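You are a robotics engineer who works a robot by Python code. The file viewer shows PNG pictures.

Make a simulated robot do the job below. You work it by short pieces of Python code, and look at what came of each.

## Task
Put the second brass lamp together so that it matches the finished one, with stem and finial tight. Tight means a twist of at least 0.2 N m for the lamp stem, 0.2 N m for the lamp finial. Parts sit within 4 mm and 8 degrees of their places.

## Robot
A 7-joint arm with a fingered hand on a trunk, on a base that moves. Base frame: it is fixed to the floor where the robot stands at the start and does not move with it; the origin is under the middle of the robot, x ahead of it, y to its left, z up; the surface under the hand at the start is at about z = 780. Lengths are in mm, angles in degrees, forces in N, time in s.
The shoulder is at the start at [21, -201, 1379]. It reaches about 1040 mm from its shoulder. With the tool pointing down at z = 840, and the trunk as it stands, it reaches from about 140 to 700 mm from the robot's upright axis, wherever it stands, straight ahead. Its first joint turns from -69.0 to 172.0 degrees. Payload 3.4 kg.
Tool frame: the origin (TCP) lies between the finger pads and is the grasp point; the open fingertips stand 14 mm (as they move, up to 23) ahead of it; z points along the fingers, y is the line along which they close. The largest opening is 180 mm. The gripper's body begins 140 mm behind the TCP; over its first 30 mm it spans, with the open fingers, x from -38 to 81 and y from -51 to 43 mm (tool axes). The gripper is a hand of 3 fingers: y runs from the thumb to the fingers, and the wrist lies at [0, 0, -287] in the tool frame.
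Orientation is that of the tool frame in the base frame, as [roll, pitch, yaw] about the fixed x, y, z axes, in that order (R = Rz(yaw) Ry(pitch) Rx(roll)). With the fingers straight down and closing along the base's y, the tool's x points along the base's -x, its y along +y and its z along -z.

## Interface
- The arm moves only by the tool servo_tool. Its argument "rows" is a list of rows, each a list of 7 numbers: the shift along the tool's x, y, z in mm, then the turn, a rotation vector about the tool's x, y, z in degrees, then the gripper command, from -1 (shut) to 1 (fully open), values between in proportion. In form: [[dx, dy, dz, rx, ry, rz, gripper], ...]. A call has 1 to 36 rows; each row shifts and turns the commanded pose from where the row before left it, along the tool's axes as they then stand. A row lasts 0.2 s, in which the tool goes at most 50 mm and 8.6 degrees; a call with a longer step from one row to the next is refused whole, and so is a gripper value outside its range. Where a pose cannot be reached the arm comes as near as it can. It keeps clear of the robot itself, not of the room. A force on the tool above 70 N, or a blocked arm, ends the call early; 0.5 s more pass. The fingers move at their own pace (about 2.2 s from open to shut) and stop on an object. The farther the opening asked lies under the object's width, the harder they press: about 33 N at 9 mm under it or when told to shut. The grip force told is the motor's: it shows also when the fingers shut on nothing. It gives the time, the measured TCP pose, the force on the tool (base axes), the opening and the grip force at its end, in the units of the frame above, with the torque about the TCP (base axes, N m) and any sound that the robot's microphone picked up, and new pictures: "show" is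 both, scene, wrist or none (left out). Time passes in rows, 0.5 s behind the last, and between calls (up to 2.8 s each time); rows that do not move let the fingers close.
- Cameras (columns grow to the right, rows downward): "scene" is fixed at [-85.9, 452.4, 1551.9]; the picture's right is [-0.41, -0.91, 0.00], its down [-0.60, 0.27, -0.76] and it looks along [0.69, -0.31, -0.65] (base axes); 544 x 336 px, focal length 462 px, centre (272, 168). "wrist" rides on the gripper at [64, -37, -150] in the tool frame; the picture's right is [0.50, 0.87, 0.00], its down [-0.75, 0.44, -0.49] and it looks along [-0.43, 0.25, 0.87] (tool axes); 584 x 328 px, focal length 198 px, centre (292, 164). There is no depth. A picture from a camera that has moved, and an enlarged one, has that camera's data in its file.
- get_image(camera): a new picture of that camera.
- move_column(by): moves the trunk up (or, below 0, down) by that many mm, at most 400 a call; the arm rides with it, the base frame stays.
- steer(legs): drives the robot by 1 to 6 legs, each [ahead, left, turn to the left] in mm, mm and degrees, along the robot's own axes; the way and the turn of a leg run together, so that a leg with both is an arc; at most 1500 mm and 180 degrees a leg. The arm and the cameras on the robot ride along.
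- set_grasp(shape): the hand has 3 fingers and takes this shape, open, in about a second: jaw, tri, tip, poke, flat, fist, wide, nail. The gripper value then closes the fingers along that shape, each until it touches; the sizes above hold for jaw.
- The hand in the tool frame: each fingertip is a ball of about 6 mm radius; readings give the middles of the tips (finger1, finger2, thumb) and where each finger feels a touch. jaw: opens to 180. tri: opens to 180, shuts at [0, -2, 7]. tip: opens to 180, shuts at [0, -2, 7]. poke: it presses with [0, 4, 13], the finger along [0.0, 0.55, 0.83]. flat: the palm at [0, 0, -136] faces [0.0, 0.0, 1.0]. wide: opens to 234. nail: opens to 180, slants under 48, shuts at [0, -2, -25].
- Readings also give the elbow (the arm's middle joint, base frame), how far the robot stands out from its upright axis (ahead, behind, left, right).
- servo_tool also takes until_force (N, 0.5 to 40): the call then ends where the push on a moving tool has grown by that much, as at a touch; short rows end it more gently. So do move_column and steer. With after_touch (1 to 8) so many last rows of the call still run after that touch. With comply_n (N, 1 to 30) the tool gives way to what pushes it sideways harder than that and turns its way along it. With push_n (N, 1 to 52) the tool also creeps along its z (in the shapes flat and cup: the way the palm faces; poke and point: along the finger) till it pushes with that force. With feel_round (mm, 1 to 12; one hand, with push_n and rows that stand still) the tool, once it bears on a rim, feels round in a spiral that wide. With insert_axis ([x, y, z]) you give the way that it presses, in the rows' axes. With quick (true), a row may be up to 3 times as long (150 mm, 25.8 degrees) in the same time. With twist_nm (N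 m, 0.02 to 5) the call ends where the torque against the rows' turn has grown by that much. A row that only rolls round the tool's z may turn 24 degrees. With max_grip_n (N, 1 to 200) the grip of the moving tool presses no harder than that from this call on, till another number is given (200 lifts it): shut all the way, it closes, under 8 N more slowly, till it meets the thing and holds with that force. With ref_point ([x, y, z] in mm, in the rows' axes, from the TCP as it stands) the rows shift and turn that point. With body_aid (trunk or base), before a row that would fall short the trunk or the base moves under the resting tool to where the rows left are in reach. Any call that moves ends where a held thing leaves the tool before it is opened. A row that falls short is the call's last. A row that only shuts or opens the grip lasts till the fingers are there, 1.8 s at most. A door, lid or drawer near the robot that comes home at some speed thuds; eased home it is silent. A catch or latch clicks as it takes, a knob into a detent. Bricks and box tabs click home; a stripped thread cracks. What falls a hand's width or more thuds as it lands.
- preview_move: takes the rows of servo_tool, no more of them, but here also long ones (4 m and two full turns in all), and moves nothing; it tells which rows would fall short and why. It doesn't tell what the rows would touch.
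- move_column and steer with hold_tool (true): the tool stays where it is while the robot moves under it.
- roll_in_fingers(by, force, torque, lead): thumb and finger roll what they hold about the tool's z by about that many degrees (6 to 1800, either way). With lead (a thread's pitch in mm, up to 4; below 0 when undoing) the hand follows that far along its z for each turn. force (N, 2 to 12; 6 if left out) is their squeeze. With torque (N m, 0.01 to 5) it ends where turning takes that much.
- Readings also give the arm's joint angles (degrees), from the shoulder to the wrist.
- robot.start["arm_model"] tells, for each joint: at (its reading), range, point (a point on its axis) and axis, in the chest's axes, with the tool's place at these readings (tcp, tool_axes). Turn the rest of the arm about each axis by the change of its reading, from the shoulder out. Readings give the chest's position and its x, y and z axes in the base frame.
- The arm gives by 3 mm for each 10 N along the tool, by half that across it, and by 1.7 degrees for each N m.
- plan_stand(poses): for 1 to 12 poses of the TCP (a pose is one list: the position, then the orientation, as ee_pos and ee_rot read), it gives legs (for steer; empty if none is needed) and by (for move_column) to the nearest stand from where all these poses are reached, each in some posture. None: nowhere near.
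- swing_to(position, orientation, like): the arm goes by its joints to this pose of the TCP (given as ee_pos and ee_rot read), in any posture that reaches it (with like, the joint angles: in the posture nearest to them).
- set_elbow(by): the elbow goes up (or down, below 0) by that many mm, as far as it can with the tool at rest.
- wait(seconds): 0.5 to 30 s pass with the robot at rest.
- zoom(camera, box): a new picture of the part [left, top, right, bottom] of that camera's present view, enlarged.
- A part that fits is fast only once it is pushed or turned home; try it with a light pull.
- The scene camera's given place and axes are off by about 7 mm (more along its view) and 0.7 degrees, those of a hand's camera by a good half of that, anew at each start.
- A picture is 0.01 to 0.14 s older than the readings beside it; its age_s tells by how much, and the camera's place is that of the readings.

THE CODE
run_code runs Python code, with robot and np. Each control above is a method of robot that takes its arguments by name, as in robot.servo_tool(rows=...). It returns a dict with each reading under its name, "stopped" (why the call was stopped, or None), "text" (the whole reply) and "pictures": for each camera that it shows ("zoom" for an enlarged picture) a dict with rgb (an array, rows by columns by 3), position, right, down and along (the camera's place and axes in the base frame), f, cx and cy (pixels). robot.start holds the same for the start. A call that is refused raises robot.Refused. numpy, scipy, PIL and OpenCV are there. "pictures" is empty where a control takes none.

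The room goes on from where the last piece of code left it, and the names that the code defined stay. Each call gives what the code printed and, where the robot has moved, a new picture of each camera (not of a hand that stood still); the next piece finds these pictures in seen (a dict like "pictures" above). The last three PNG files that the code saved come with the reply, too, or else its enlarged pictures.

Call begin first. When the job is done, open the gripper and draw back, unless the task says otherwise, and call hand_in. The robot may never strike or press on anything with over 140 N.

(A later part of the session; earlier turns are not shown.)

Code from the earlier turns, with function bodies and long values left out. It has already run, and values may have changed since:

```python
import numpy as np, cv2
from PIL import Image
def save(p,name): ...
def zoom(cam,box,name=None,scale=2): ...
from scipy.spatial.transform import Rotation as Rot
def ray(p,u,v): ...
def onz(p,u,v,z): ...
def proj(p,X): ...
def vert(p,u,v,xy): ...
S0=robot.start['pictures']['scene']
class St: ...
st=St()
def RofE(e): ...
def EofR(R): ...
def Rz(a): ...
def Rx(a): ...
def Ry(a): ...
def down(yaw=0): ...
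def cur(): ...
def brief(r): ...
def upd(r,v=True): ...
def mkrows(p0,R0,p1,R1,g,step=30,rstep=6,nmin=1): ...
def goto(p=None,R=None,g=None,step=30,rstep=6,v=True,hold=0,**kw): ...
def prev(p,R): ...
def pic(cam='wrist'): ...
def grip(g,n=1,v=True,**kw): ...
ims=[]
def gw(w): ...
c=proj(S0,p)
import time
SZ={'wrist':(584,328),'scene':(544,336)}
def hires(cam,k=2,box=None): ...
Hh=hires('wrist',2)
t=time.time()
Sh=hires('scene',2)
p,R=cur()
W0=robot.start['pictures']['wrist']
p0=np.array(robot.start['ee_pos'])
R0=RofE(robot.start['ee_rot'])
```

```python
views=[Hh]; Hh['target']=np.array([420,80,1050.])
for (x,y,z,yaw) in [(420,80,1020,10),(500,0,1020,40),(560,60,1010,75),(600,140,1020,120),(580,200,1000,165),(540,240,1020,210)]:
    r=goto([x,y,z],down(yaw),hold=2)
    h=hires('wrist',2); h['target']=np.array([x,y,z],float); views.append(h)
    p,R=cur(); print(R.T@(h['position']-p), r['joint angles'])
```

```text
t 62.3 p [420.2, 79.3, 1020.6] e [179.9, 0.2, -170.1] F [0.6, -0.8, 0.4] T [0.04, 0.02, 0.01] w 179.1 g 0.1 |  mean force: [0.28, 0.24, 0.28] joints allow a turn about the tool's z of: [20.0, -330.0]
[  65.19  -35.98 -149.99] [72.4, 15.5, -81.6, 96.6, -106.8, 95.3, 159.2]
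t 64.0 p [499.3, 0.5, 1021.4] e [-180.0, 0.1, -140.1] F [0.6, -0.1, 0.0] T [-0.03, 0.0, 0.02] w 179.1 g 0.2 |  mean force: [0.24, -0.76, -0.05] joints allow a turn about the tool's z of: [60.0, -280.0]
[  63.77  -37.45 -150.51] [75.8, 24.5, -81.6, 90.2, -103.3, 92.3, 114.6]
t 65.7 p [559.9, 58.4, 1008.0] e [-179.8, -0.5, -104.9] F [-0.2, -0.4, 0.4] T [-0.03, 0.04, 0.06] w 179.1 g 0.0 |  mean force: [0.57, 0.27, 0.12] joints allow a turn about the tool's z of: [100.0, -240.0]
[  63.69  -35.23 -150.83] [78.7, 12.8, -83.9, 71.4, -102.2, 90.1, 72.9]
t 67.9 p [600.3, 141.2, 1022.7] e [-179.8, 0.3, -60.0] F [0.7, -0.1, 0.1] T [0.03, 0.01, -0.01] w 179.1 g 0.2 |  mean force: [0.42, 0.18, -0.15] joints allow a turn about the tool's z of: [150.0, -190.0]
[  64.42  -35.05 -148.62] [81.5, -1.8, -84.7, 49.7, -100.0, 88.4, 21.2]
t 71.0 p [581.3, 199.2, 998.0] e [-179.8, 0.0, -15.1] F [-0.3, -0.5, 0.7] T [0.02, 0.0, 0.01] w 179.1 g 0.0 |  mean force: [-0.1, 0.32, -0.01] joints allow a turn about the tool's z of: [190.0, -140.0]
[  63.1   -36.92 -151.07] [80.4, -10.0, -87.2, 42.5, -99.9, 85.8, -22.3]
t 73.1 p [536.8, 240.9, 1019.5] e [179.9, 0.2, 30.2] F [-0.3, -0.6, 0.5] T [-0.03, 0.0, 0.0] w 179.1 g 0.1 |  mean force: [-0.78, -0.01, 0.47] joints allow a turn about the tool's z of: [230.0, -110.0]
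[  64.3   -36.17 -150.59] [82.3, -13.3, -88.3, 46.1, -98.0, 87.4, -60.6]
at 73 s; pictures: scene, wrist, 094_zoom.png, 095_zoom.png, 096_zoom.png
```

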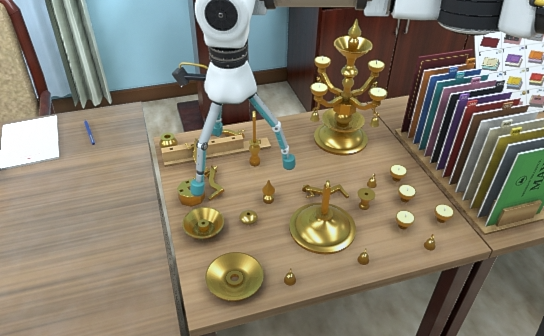

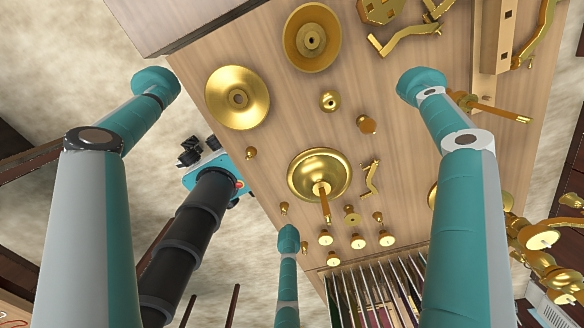

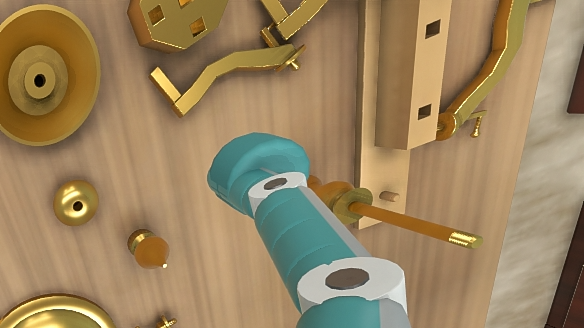

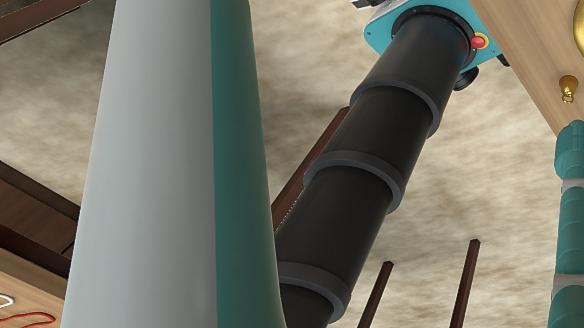

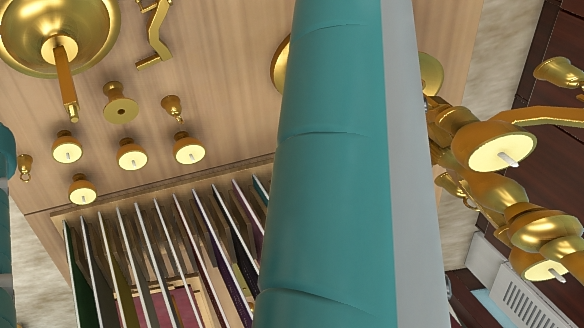

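```python
import pickle
def ortho(p,x0,x1,y0,y1,z=780,res=1.0):
    # image: up = +x, left = +y
    xs=np.arange(x1,x0,-res); ys=np.arange(y1,y0,-res)
    X,Y=np.meshgrid(xs,ys,indexing='ij'); P=np.stack([X,Y,np.full_like(X,z)],-1)
    uv=proj(p,P)-0.5; w=(P-p['position'])@p['along']; uv[w<=0]=-10
    return cv2.remap(p['rgb'],uv[...,0].astype(np.float32),uv[...,1].astype(np.float32),cv2.INTER_CUBIC)
Sh=hires('scene',2)
O=[ortho(v,280,1000,-300,440,res=1.8) for v in views+[Sh]]
Image.fromarray(np.vstack([np.hstack(O[:4]),np.hstack(O[4:8])])).save('z1.png')
```

```text
at 73 s; pictures: z1.png
```

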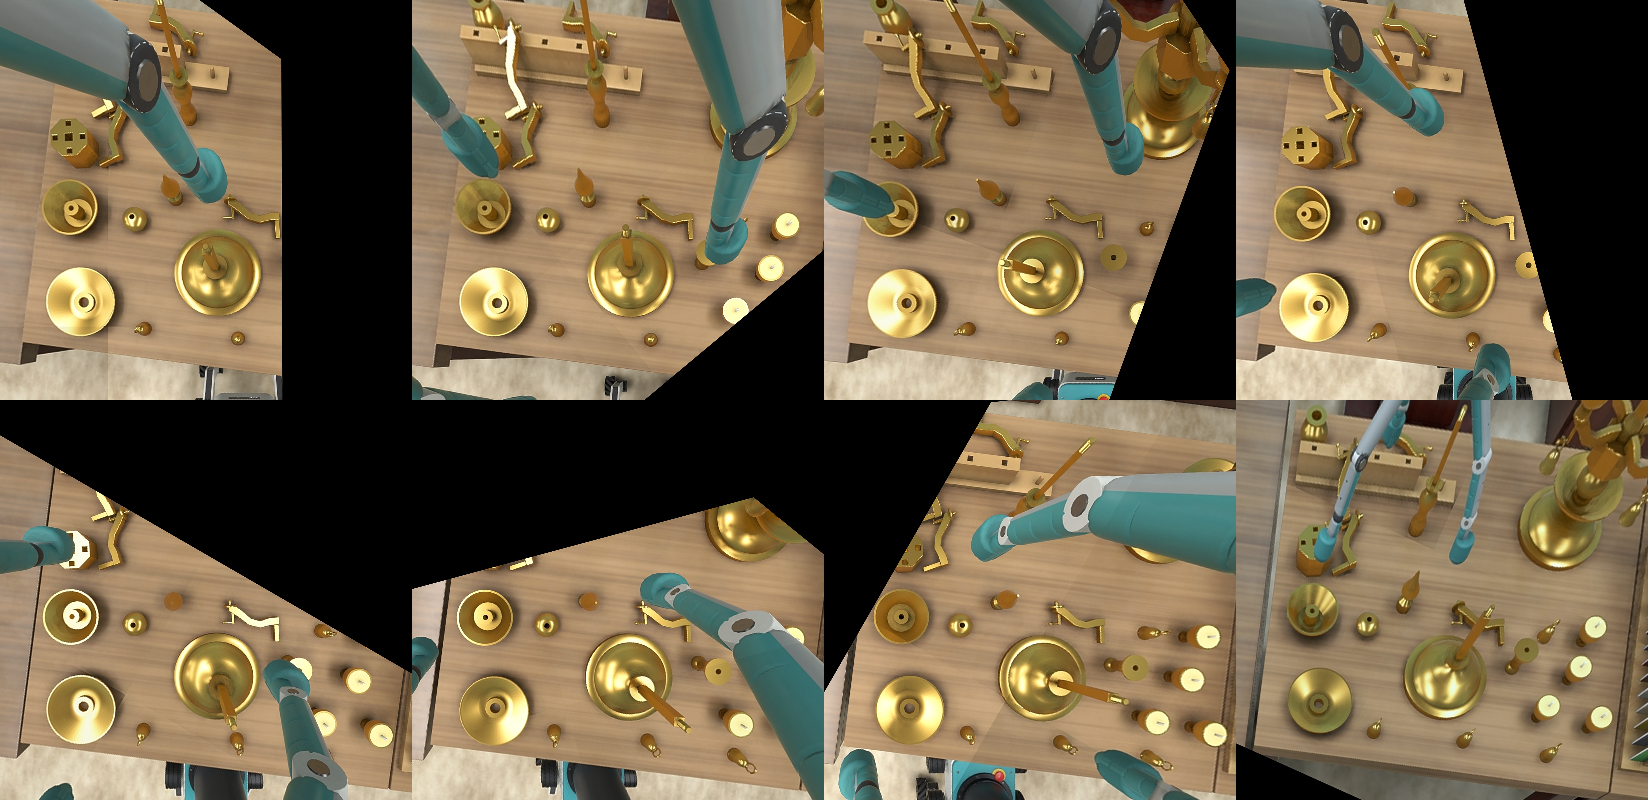

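```python
def tri_rays(rays):
    A=np.zeros((3,3));b=np.zeros(3)
    for o,d in rays:
        M=np.eye(3)-np.outer(d,d);A+=M;b+=M@o
    X=np.linalg.solve(A,b)
    return X,[float(np.linalg.norm(np.cross(X-o,d))) for o,d in rays]
allv=views+[Sh]
def opick(i,c,r):
    c-=412*(i%4); r-=400*(i//4); P=np.array([1000-1.8*r,440-1.8*c,780.]); o=allv[i]['position']; d=P-o; return o,d/np.linalg.norm(d)
LM={}
for n,pk in dict(bead=[(0,132,217),(1,545,216),(5,546,626),(6,962,626),(4,133,625)],
                 bowl=[(0,71,208),(1,485,208),(5,485,617),(6,901,616),(4,71,616)],
                 spool=[(2,1113,257),(5,718,671),(6,1135,667),(7,1526,650)],
                 hub=[(0,69,137),(2,886,140),(3,1299,146)],
                 dish=[(0,83,302),(1,496,302),(5,495,708),(6,908,709),(4,83,707)],
                 cupA=[(1,735,311),(5,741,725),(6,1157,722),(7,1547,706)],
                 cupB=[(1,770,268),(4,358,682),(6,1191,677),(7,1580,667)],
                 cupC=[(1,787,225),(6,1208,637),(7,1595,628)],
                 cupD=[(4,379,733),(6,1214,735),(7,1599,717)],
                 rack4=[(1,577,46),(2,982,47),(6,1000,463)],
                 rack3=[(1,544,41),(2,948,43)]).items():
    X,e=tri_rays([opick(*k) for k in pk]); LM[n]=X; print(n,X,np.array(e))
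def patch(p,X,half=12,res=0.2):
    return ortho(p,X[0]-half,X[0]+half,X[1]-half,X[1]+half,X[2],res)[:int(2*half/res),:int(2*half/res)]
M=np.vstack([np.hstack([patch(v,LM[n],30 if n.startswith(('cup','hub')) else 15,0.5 if n.startswith(('cup','hub')) else 0.25) for v in allv]) for n in LM])
Image.fromarray(M).save('z1.png')
```

```text
bead [597.38 195.77 798.26] [4.06 3.73 4.17 5.15 0.82]
bowl [613.17 300.72 797.99] [3.82 4.27 3.73 3.74 1.67]
spool [527.66 -74.25 814.87] [ 6.41  4.28  5.82 13.48]
hub [717.13 283.46 825.64] [0.99 1.09 1.94]
dish [452.25 286.48 789.36] [3.81 3.92 2.46 5.75 0.41]
cupA [ 434.3  -118.51  808.93] [ 9.18  3.39  4.3  16.24]
cupB [ 505.98 -178.52  806.41] [ 8.46  4.19  3.97 16.2 ]
cupC [ 573.58 -201.94  808.83] [11.    4.67 15.47]
cupD [ 417.23 -206.87  809.11] [ 9.11  8.34 14.1 ]
rack4 [868.41 134.61 813.52] [1.39 6.19 7.08]
rack3 [879.88 189.16 814.58] [2.35 2.35]
at 73 s; pictures: z1.png
```

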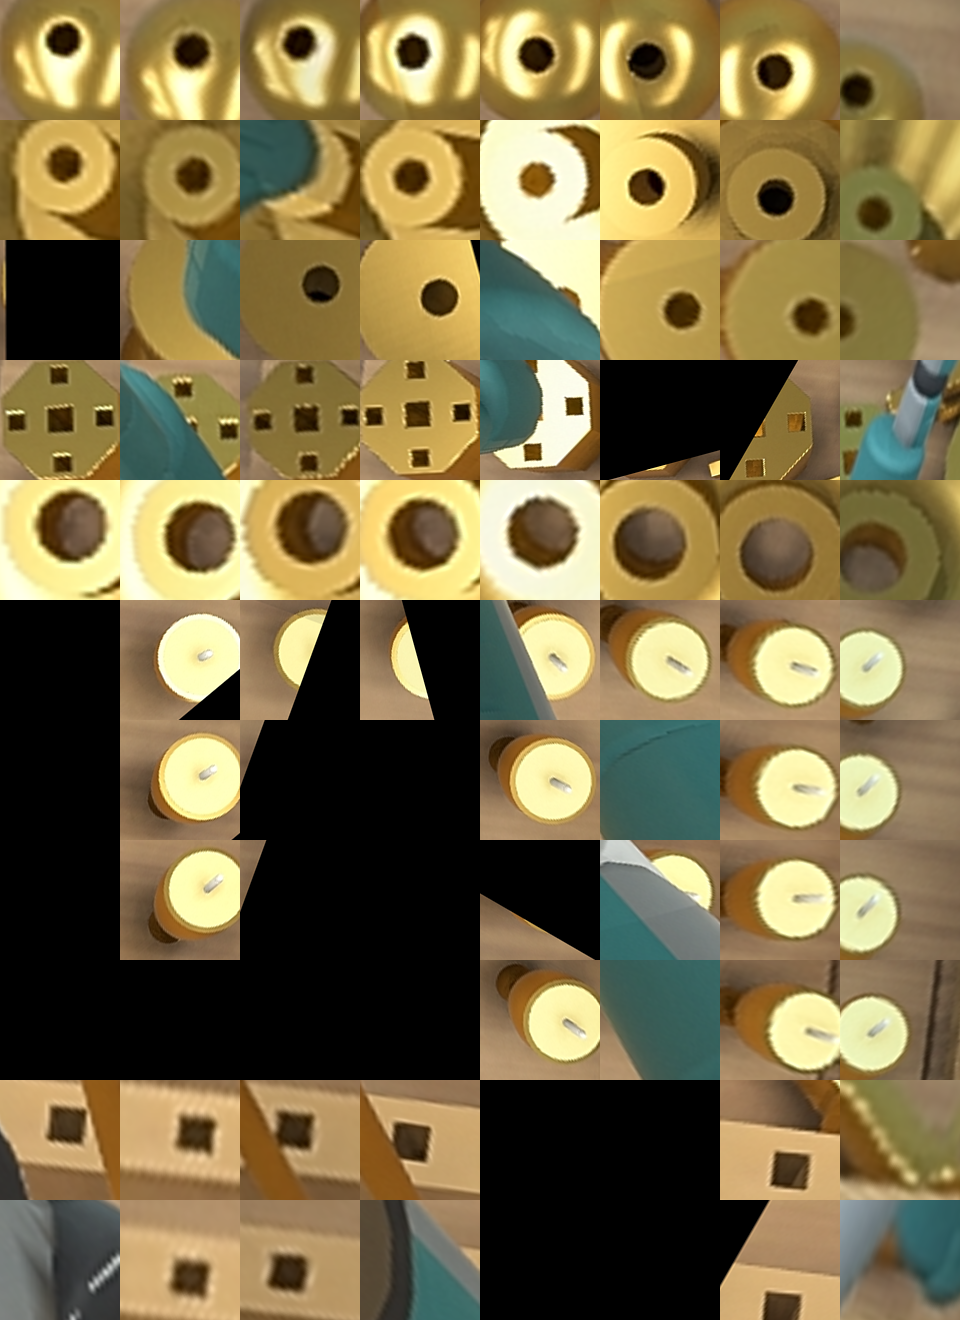

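```python
from scipy.optimize import least_squares
picks=dict(bead={0:(63,40),1:(191,51),2:(299,42),3:(413,51),4:(536,55),5:(647,61),6:(774,72),7:(856,90)},
bowl={0:(65,164),1:(193,175),3:(410,176),4:(537,179),5:(647,187),6:(776,197),7:(874,214)},
spool={2:(321,284),3:(439,297),5:(682,311),6:(810,317)},
dish={0:(71,527),1:(200,537),2:(311,527),3:(422,533),4:(543,533),5:(650,541),6:(776,553),7:(872,563)},
cupA={1:(201,657),4:(552,657),5:(670,660),6:(794,666),7:(868,668)},
cupB={1:(201,776),4:(552,782),6:(796,788),7:(864,793)},
cupC={1:(206,888),6:(797,898),7:(864,913)},cupD={4:(566,1022),6:(809,1031),7:(873,1034)},
rack4={0:(66,1125),1:(194,1133),2:(294,1130),3:(411,1142),6:(790,1169)},
hub={0:(61,419),2:(307,419),3:(418,414)},
hub_r={0:(104,417),1:(228,429),2:(350,418),3:(461,412),4:(574,406),6:(796,422)},
hub_b={0:(63,464),2:(309,463),3:(420,457),4:(533,452),6:(755,468)},
hub_t={0:(58,374),1:(182,387),2:(304,374),3:(415,369)})
obs=[];X0={}
for n,d in picks.items():
    b=LM[n.split('_')[0]]; half,res=(30,.5) if n.startswith(('cup','hub')) else (15,.25)
    for i,(c,r) in d.items():
        P=np.array([b[0]+half-res*(r%120),b[1]+half-res*(c%120),b[2]]); obs.append((n,i,proj(allv[i],P))); X0[n]=P
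def camR(p): return np.stack([p['right'],p['down'],p['along']],1)
def withpose(p,pos,Rc):
    q=dict(p); q['position']=pos; q['right'],q['down'],q['along']=Rc[:,0],Rc[:,1],Rc[:,2]; return q
def rv(v): return Rot.from_rotvec(v,degrees=True).as_matrix()
TC0=np.mean([v['tool'][1].T@(v['position']-v['tool'][0]) for v in views],0); print(TC0)
names=list(X0); nv=len(views)
def run(mode,sp,sr):
    def cams(x):
        out=[]
        for i,v in enumerate(views):
            p,R=v['tool']; d=x[12+6*i:18+6*i]
            pos={'cam':v['position'],'ee':p+R@TC0}[mode]+R@x[:3]+d[:3]
            out.append(withpose(v,pos,rv(d[3:])@camR(v)@rv(x[3:6])))
        out.append(withpose(Sh,Sh['position']+x[6:9],camR(Sh)@rv(x[9:12])))
        return out
    def f(x):
        C=cams(x); X=x[12+6*nv:].reshape(-1,3); r=[]
        for n,i,uv in obs: r+=list((proj(C[i],X[names.index(n)])-uv)/0.3)
        r+=list(x[:3]/4)+list(x[3:6]/0.5)+list(x[6:9]/10)+list(x[9:12]/0.8)
        D=x[12:12+6*nv].reshape(-1,6); r+=list((D[:,:3]/sp).ravel())+list((D[:,3:]/sr).ravel())
        return np.array(r)
    x=np.concatenate([np.zeros(12+6*nv),np.ravel([X0[n] for n in names])])
    s=least_squares(f,x); x=s.x
    print(mode,'cost',s.cost,'rms px',np.sqrt(np.mean(s.fun[:2*len(obs)]**2))*.3,'\n ext',x[:6],'scene',x[6:12]); print(x[12:12+6*nv].reshape(-1,6))
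    return x,cams(x)
xa,Ca=run('cam',1,0.2); xb,Cb=run('ee',1,0.2)
for n,X in zip(names,xa[12+6*nv:].reshape(-1,3)): print(n,X)
```

```text
[  64.3   -35.95 -150.49]
cam cost 18.464406910818663 rms px 0.13509792219508318 
 ext [-1.92  2.85  2.38 -0.01  0.27 -0.24] scene [-1.91 -0.41 15.04  0.09  0.33 -0.61]
[[ 0.37  0.06 -0.63 -0.02 -0.02  0.07]
 [ 0.41 -0.13  0.18  0.01 -0.01  0.1 ]
 [-1.4  -0.28 -0.03  0.05 -0.01 -0.04]
 [ 0.22  0.19 -0.03 -0.1  -0.02 -0.06]
 [ 0.25  0.97  0.52  0.02  0.03  0.06]
 [-0.01 -0.62 -0.32 -0.02  0.06 -0.03]
 [ 0.18 -0.19  0.15  0.03 -0.04 -0.03]]
ee cost 16.92132966795874 rms px 0.13236239395729021 
 ext [-2.36  4.01  1.98 -0.03  0.12 -0.03] scene [ 3.75 -0.35 12.67  0.11  0.5  -0.43]
[[-0.12 -0.23  0.06 -0.   -0.06  0.06]
 [ 0.31 -0.13 -0.07  0.01  0.01  0.09]
 [-0.32 -0.5  -0.03  0.04 -0.05 -0.06]
 [-0.2   0.6   0.28 -0.06 -0.03 -0.06]
 [-0.17  0.37 -1.09 -0.04  0.    0.06]
 [-0.01  0.15  0.39 -0.01  0.1  -0.04]
 [ 0.47 -0.25  0.33  0.01 -0.1  -0.04]]
bead [595.53 195.51 803.02]
bowl [609.14 298.1  803.05]
spool [527.59 -75.14 822.81]
dish [451.49 283.16 791.79]
cupA [ 437.28 -121.56  813.71]
cupB [ 506.95 -178.16  813.71]
cupC [ 578.11 -204.34  813.78]
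cupD [ 418.56 -215.66  813.75]
rack4 [854.15 135.01 822.85]
hub [718.81 292.78 815.93]
hub_r [720.64 271.65 814.99]
hub_b [697.04 292.57 814.86]
hub_t [741.97 294.8  815.49]
at 73 s; pictures: none, as the robot has not moved
```

```python
def gray(p): return cv2.cvtColor(p['rgb'],cv2.COLOR_RGB2GRAY).astype(np.float32)
def shift(a,b):
    wm=np.eye(2,3,dtype=np.float32)
    cc,wm=cv2.findTransformECC(gray(a),gray(b),wm,cv2.MOTION_TRANSLATION,(3,100,1e-6),None,5); return wm[:,2]
box=[230,10,376,92]; fbox=[120,60,193,101]
a=zoom('wrist',box); fa=zoom('wrist',fbox); print(a['f'])
for k in range(6):
    d=[[20,0,0],[0,20,0],[0,0,-20]][k%3]
    robot.servo_tool(rows=[[*d,0,0,5*(k//3),1]]*1)
    Rr=Rz(5*(k//3)); dd=-Rr.T@np.array(d,float)
    r=upd(robot.servo_tool(rows=[[*map(float,dd),0,0,-5*(k//3),1]]),False)
    b=zoom('wrist',box); fb=zoom('wrist',fbox)
    print(r['ee_pos'],r['ee_rot'],b['position'],'shift mm',shift(a,b)*380/a['f'],r['joint angles'],r['chest position'])
save(b,'z1.png')
```

```text
792.8
[539.7, 239.6, 1020.1] [-180.0, 0.1, 30.1] [ 575.  303. 1170.] shift mm [-1.71  0.14] [82.4, -13.3, -88.4, 46.2, -98.0, 87.3, -60.5] [5.7, -1.1, 1377.8]
[539.9, 240.9, 1021.0] [179.9, 0.2, 30.1] [ 574.7  305.1 1169.5] shift mm [-0.4   0.39] [82.4, -13.4, -88.5, 45.9, -97.8, 87.3, -60.6] [4.5, -0.3, 1378.9]
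[538.3, 240.9, 1020.4] [-180.0, 0.2, 30.2] [ 573.8  304.6 1170.4] shift mm [0.38 0.07] [82.5, -13.3, -88.6, 46.2, -97.7, 87.3, -60.5] [4.2, -0.7, 1378.9]
[539.4, 239.1, 1020.0] [179.8, -0.1, 30.2] [ 575.1  304.4 1170.4] shift mm [-2.34 -0.32] [82.6, -13.3, -88.8, 46.3, -97.7, 87.1, -60.6] [5.0, -0.6, 1379.3]
[538.7, 240.2, 1019.1] [179.9, 0.2, 30.2] [ 574.4  306.4 1168.9] shift mm [-0.25 -0.42] [82.5, -13.3, -88.8, 46.1, -97.5, 87.2, -60.7] [5.0, 0.1, 1378.8]
[537.1, 240.5, 1020.2] [179.9, 0.4, 30.4] [ 573.4  305.3 1169.6] shift mm [ 1.49 -1.1 ] [82.6, -13.3, -88.9, 46.2, -97.3, 87.2, -60.7] [5.8, 0.5, 1379.6]
at 83 s; pictures: scene, wrist, z1.png
```

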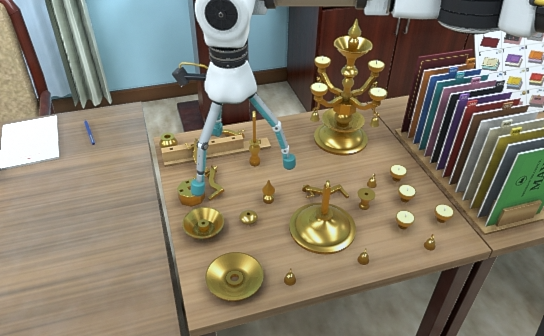

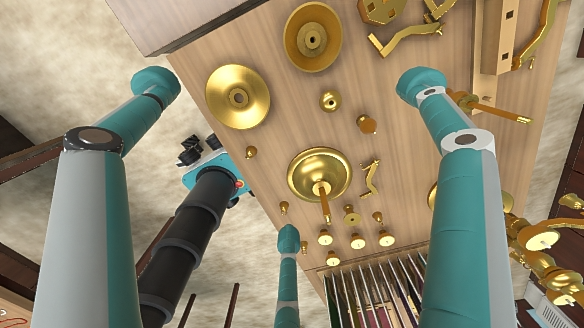

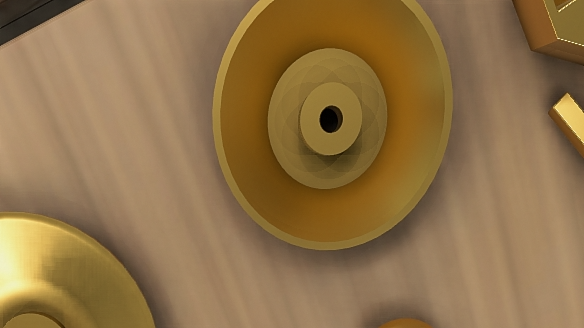

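```python
EXT=np.array([-2.2,3.5,2.1,-0.02,0.19,-0.13]); SC=np.array([1.0,-0.4,13.8,0.1,0.42,-0.52])
def fix(p,tool=None):
    q=dict(p)
    if abs(p['position'][0]+85.9)<0.2 and abs(p['position'][2]-1551.9)<0.2:
        q=withpose(p,p['position']+SC[:3],camR(p)@rv(SC[3:])); q['cam']='scene'
    else:
        pp,R=p.get('tool') or cur()
        pos=0.5*(p['position']+pp+R@TC0)
        q=withpose(p,pos+R@EXT[:3],camR(p)@rv(EXT[3:])); q['cam']='wrist'; q['tool']=(pp,R); q['tcp']=pos-R@TC0
    q['raw']=p
    return q
goto([395,110,1020],down(60),g=gw(30))
goto([395,110,830],down(60),hold=2)
r=goto([395,110,780],step=2,until_force=3)
print(r['text'])
p,R=cur(); c=proj(fix(S0),p); Z=zoom('scene',[c[0]-45,c[1]-36,c[0]+45,c[1]+20],'z1.png')
```

```text
t 89.4 p [396.2, 109.5, 1019.8] e [-179.9, -0.1, -119.9] F [0.1, -0.2, 0.3] T [0.0, 0.02, 0.01] w 29.8 g 0.1 |  joints allow a turn about the tool's z of: [60.0, -280.0]
t 91.6 p [394.7, 111.2, 829.6] e [-179.9, -0.1, -119.9] F [0.0, 0.5, 0.0] T [0.04, 0.02, -0.03] w 29.8 g 0.0 |  mean force: [-0.16, -0.02, -0.37] joints allow a turn about the tool's z of: [90.0, -280.0]
t 96.1 p [395.2, 112.6, 794.5] e [-179.9, -0.1, -119.9] F [-0.1, 0.2, -0.3] T [0.0, 0.02, -0.02] w 30.5 g 0.1 | stopped in row 20: the force on the tool changed by as much as was asked; the commanded pose now lies on the row's line, as far along as the tool got joints allow a turn about the tool's z of: [90.0, -280.0] stopped in row 20: the force on the tool changed by as much as was asked; the commanded pose now lies on the row's line, as far along as the tool got
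time_s: 96.1
ee_pos: [395.2, 112.6, 794.5]
ee_rot: [-179.9, -0.1, -119.9]
contact_force: [-0.1, 0.2, -0.3]
ft_torque: [0.0, 0.02, -0.02]
width: 30.5
grasp_force: 0.1
shape: jaw
fingertips: [[19.5, 10.7, 7.9], [-18.5, 10.9, 6.9], [-0.7, -21.3, 7.0]]
joint angles: [57.6, 8.7, -93.0, 80.1, -121.1, 77.8, 105.7]
elbow: [345.1, -226.5, 1176.3]
joints allow a turn about the tool's z of: [90.0, -280.0]
trunk travel left (down, up): [-490.0, 53.0]
robot x, y, heading: [0.8, 2.2, 0.1]
stands out: [506.0, 256.0, 238.0, 297.0]
chest position: [2.8, -2.7, 1383.4]
chest axes: [[1.0, 0.0, -0.0043], [0.0, 1.0, 0.0019], [0.0043, -0.0019, 1.0]]
stopped in row 20: the force on the tool changed by as much as was asked; the commanded pose now lies on the row's line, as far along as the tool got
at 96 s; pictures: scene, wrist, z1.png
```

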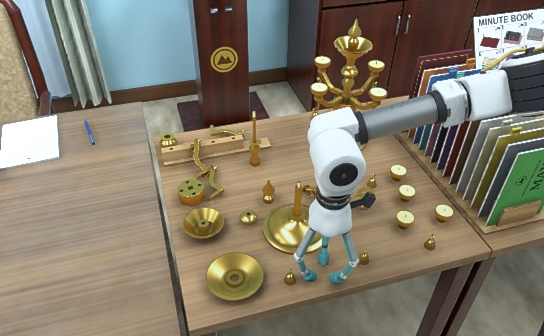

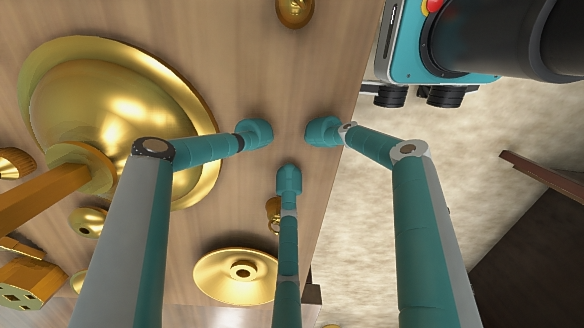

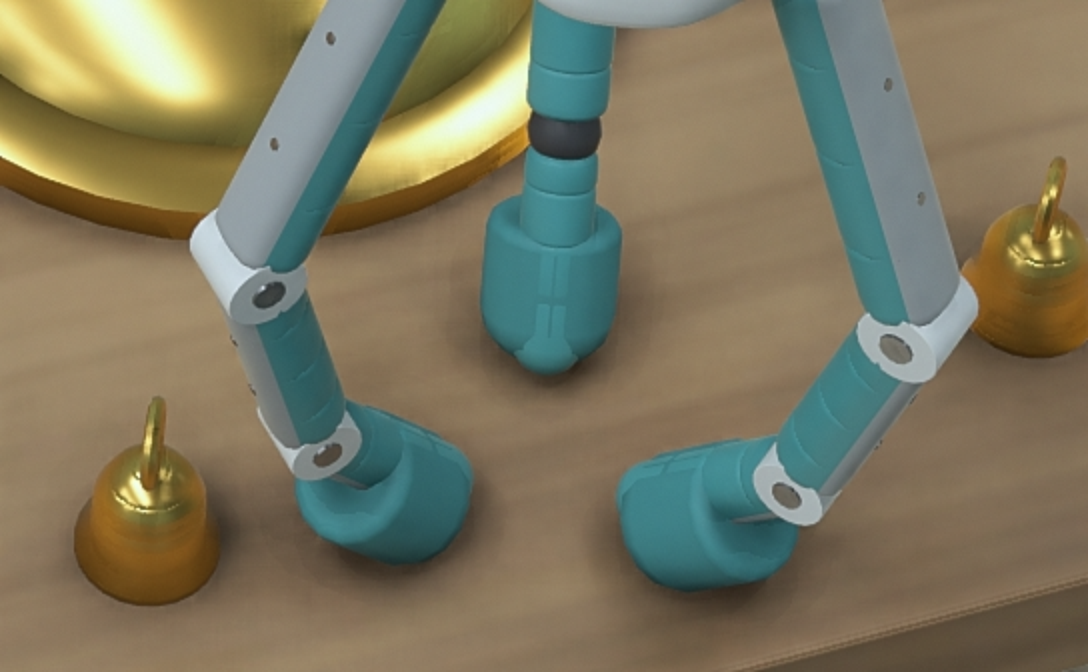

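```python
def rel(d,rot=(0,0,0),n=1,hold=2,v=True,**kw):
    # d in base frame; rot = rotation vector in base frame (deg)
    p0,R0=cur(); rows=mkrows(p0,R0,p0+np.array(d,float),rv(np.array(rot,float))@R0,st.grip,45,8,nmin=n)+[[0,0,0,0,0,0,float(st.grip)]]*hold
    return upd(robot.servo_tool(rows=rows,**kw),v)
def brief(r):
    skip=('time_s','ee_pos','ee_rot','contact_force','ft_torque','width','grasp_force','shape','fingertips','joint angles','elbow','trunk travel left (down, up)','robot x, y, heading','stands out','chest position','chest axes',"joints allow a turn about the tool's z of",'mean force')
    ex=[l for l in r['text'].split('\n') if l.split(':')[0] not in skip]
    print('t',r['time_s'],'p',r['ee_pos'],'e',r['ee_rot'],'F',r.get('mean force',r['contact_force']),'T',r['ft_torque'],'w',r['width'],'g',r['grasp_force'],'|',' '.join(ex))
for k in range(4):
    r=rel([0,0,-0.8],hold=4)
    if r['mean force'][2]>6: break
print(r['fingertips'])
goto([395,110,860],down(60),hold=2)
h=hires('wrist',2); views.append(h)
goto([395,110,960],down(60))
```

```text
t 97.5 p [394.9, 112.4, 794.9] e [-180.0, -0.1, -119.9] F [-0.05, 0.58, 2.28] T [0.0, 0.02, 0.0] w 28.9 g 0.1 | touch: [[17.8, 10.7, 14.6], [-18.0, 10.9, 14.2], -]
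t 98.9 p [395.1, 112.7, 794.4] e [-180.0, 0.0, -119.9] F [-0.24, 0.45, 3.86] T [0.03, 0.03, 0.0] w 30.3 g 0.2 | touch: [[19.4, 11.5, 13.8], [-17.6, 11.1, 13.7], -]
t 100.1 p [395.1, 112.9, 794.5] e [-180.0, -0.1, -119.9] F [-1.08, -0.55, 5.01] T [0.03, 0.02, -0.01] w 30.9 g 0.1 | touch: [[17.4, 10.6, 14.4], [-18.1, 9.6, 13.4], -]
t 101.4 p [395.1, 112.9, 794.5] e [-180.0, 0.0, -119.9] F [-0.32, -0.36, 6.83] T [0.1, 0.07, 0.0] w 30.7 g 0.0 | touch: [[19.5, 10.6, 15.0], [-18.2, 9.8, 14.5], -]
[[18.8, 11.2, 6.3], [-18.1, 11.0, 7.1], [0.2, -22.2, 6.7]]
t 102.6 p [395.4, 107.1, 857.4] e [-180.0, 0.1, -120.6] F [-0.05, -0.05, 0.41] T [0.01, -0.02, 0.02] w 31.3 g 0.0 | 
t 103.9 p [395.3, 110.7, 958.8] e [179.8, 0.3, -119.7] F [0.5, 0.9, -0.1] T [-0.01, 0.02, -0.01] w 31.3 g 0.1 |
at 104 s; pictures: scene, wrist, 140_zoom.png, 141_zoom.png, 142_zoom.png
```

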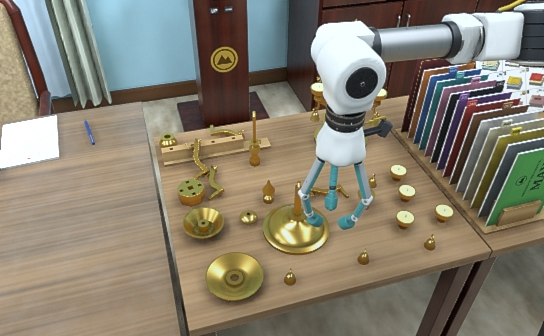

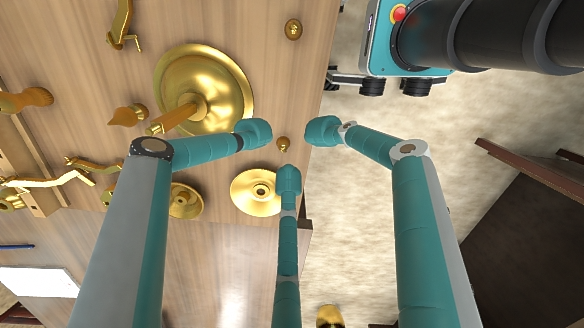

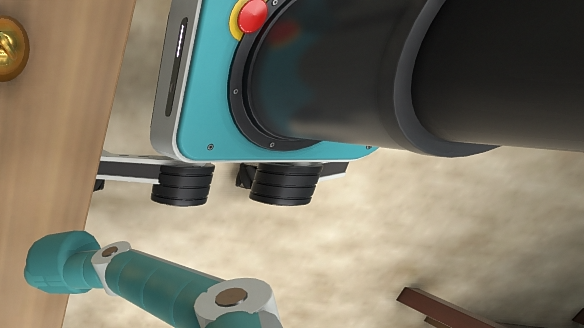

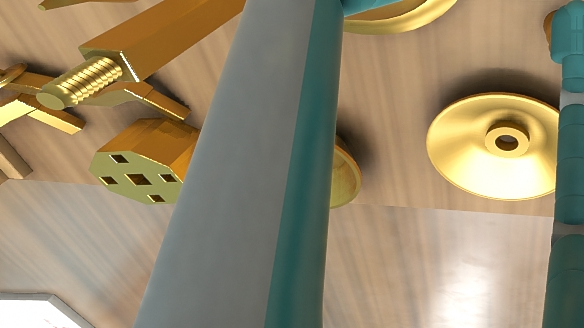

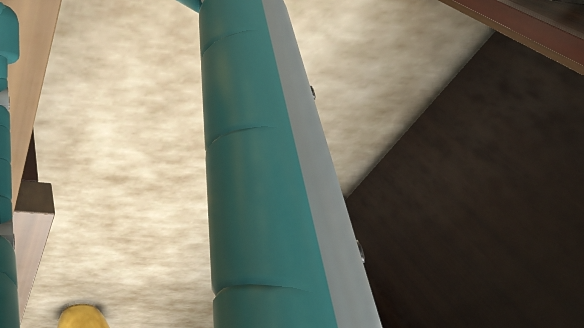

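```python
goto([330,-60,1020],down(60))
S1=hires('scene',2); save(S1,'z1.png')
a=cv2.resize(S1['rgb'],(544,336),interpolation=cv2.INTER_AREA).astype(int); d=np.abs(a-S0['rgb'].astype(int)).sum(2).clip(0,255).astype(np.uint8)
Image.fromarray(cv2.resize(d,None,fx=2,fy=2)).save('z2.png')
print(onz(fix(S0),322,229,785),onz(fix(S0),296,228,785))
```

```text
t 105.9 p [328.1, -58.3, 1020.7] e [-179.9, 0.1, -120.2] F [-0.1, -0.6, 0.5] T [0.01, -0.03, -0.02] w 31.3 g 0.1 | 
[503.66  54.17 785.  ] [529.82 106.59 785.  ]
at 106 s; pictures: scene, wrist, z1.png, z2.png
```

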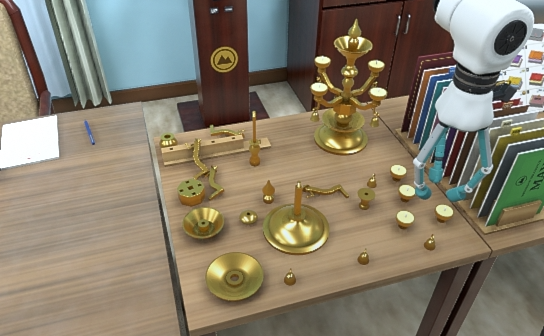

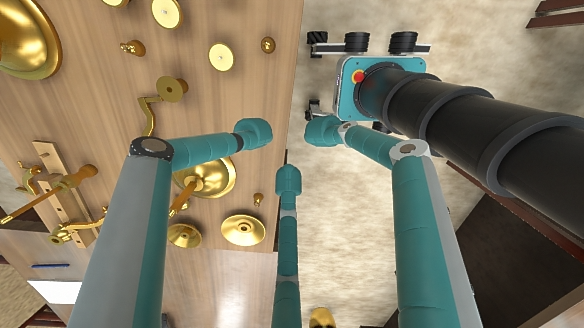

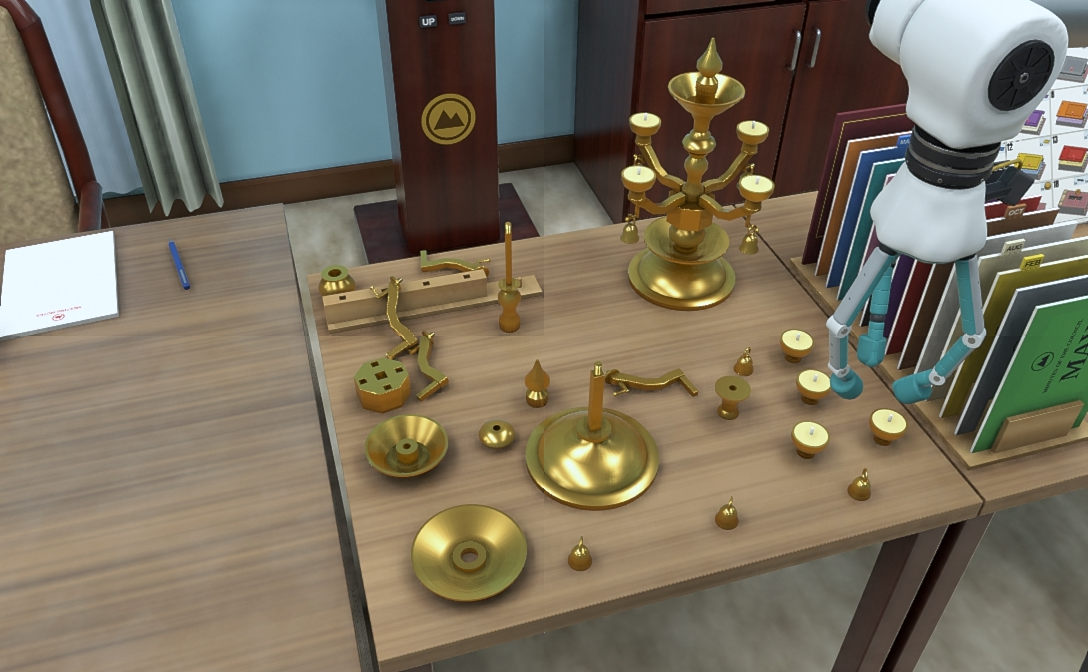

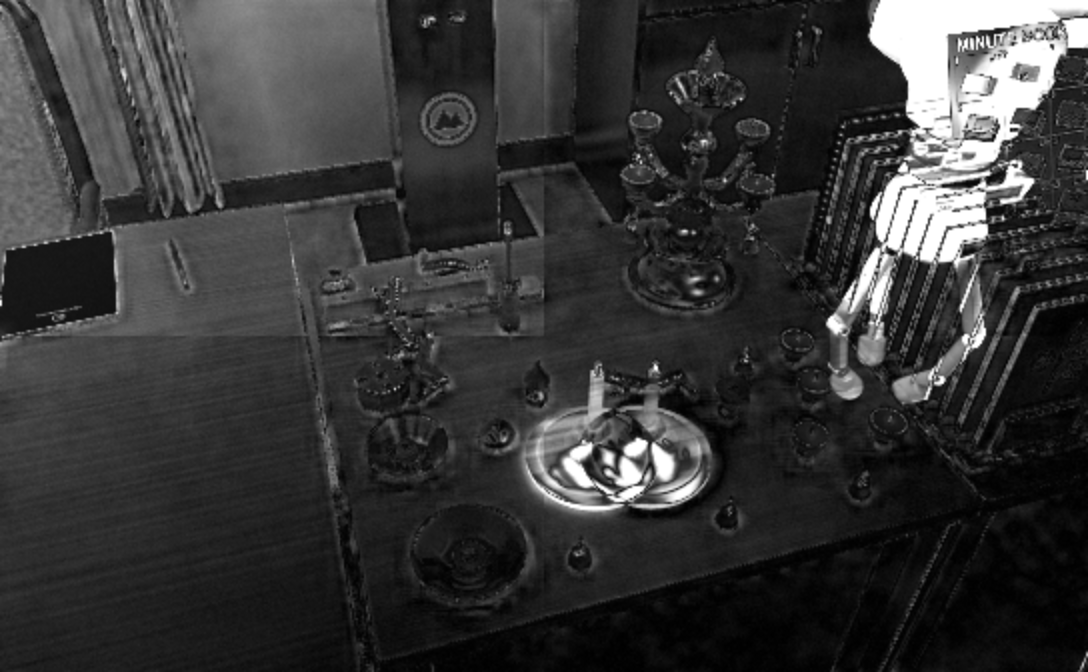

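```python
def P6(p,R): return [*map(float,p),*map(float,EofR(R))]
def RfromZ(zd,yd):
    z=np.array(zd,float);z/=np.linalg.norm(z);y=np.array(yd,float);y-=z*(y@z);y/=np.linalg.norm(y);return np.stack([np.cross(y,z),y,z],1)
L=np.array([530,107,0.])
tests={'ball':P6([920,290,805],down(90)),'armA':P6([915,130,795],down(90)),'armB':P6([815,250,815],down(0)),'stem':P6([775,100,830],down(90)),'hub':P6([719,293,810],down(90)),'top':P6([530,107,1200],down(90))}
for a in (0,90,180,270):
    u=Rz(a)@[1,0,0];n=np.cross([0,0,1],u)
    for s in (1,-1):
        tests[f'u{a}_{s}']=P6(L+u*55+[0,0,940],RfromZ(-n,[0,0,s]))
for k,v in tests.items():
    r=robot.plan_stand(poses=[v]); print(k,r['text'])
print(robot.plan_stand(poses=[tests[k] for k in ['ball','armA','armB','stem','hub','top','u0_-1','u90_-1','u180_-1']])['text'])
print(robot.plan_stand(poses=[tests[k] for k in ['ball','armA','armB','stem','hub','top']])['text'])
```

```text
ball legs: [[225.0, 225.0, 0.0], [0.0, 0.0, 30.0]]
by: -200.0
armA legs: [[225.0, 0.0, 0.0], [0.0, 0.0, 15.0]]
by: -400.0
armB legs: [[225.0, 75.0, 0.0]]
by: -400.0
stem legs: [[225.0, 75.0, 0.0]]
by: -100.0
hub legs: [[225.0, 75.0, 0.0]]
by: -300.0
top legs: []
by: 0.0
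u0_1 legs: [[75.0, 300.0, 0.0]]
by: -200.0
u0_-1 legs: [[75.0, 300.0, 0.0]]
by: -200.0
u90_1 legs: []
by: -100.0
u90_-1 legs: []
by: -100.0
u180_1 legs: []
by: -100.0
u180_-1 legs: []
by: -100.0
u270_1 legs: [[150.0, 75.0, 0.0]]
by: -400.0
u270_-1 legs: [[150.0, 75.0, 0.0]]
by: -400.0
legs: [[150.0, 300.0, 0.0], [0.0, 0.0, 30.0]]
by: -200.0
legs: [[225.0, 225.0, 0.0], [0.0, 0.0, 30.0]]
by: -200.0
at 106 s; pictures: scene, wrist
```

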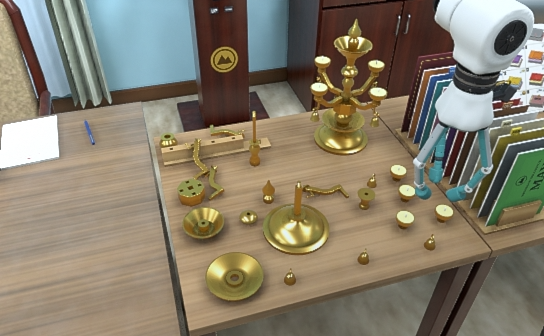

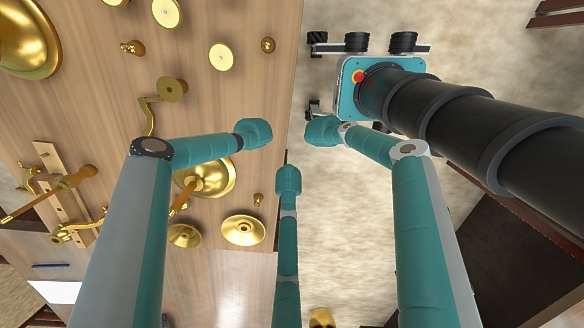

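```python
from PIL import ImageDraw
from scipy.ndimage import map_coordinates, gaussian_filter
def circ(c,r,n=72,R=None):
    a=np.linspace(0,2*np.pi,n+1); P=np.stack([r*np.cos(a),r*np.sin(a),0*a],1)
    if R is not None: P=P@R.T
    return np.array(c,float)+P
def draw(p,polys=(),pts=(),scale=2,col=(255,0,255),name=None,crop=None):
    im=Image.fromarray(p['rgb']); im=im.resize((int(im.width*scale),int(im.height*scale)),Image.BICUBIC); d=ImageDraw.Draw(im)
    for P in polys:
        uv=proj(p,P)*scale-0.5; d.line([tuple(x) for x in uv],fill=col,width=1)
    for X in pts:
        u,v=proj(p,X)*scale-0.5; d.line([(u-5,v),(u+5,v)],fill=(0,255,255)); d.line([(u,v-5),(u,v+5)],fill=(0,255,255))
    if crop: im=im.crop([c*scale for c in crop])
    if name: im.save(name)
    return np.array(im)
def basecam(cam):
    if cam=='scene': return fix(S0)
    return fix(pic('wrist'))
def look(cam,X,k=6):
    b=basecam(cam); c=proj(b,X); Wd,H=SZ[cam]; w,h=Wd/k/2,H/k/2
    cx=np.clip(c[0],w,Wd-w); cy=np.clip(c[1],h,H-h)
    return fix(robot.zoom(camera=cam,box=[float(cx-w),float(cy-h),float(cx+w),float(cy+h)])['pictures']['zoom'])
def sphere(p,c,r):
    d=np.array(c)-p['position']; return circ(c,r,36,RfromZ(d,p['down']))
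r=grip(gw(24),4,False); p,R=cur()
Wz=look('wrist',p+R@[0,0,7],5); tips=[Wz['tcp']+R@np.array(t) for t in [[15.6,9,7],[-15.6,9,7],[0,-18,7]]]; print(r['fingertips'],r['width'])
draw(Wz,[sphere(Wz,t,6) for t in tips],tips,name='z1.png')
Sz=look('scene',p+R@[0,0,0],6); draw(Sz,[sphere(Sz,t,6) for t in tips],tips,name='z2.png')
```

```text
[[15.9, 8.4, 6.7], [-16.3, 8.9, 7.2], [0.3, -18.1, 7.5]] 24.8
at 107 s; pictures: scene, wrist, z1.png, z2.png
```

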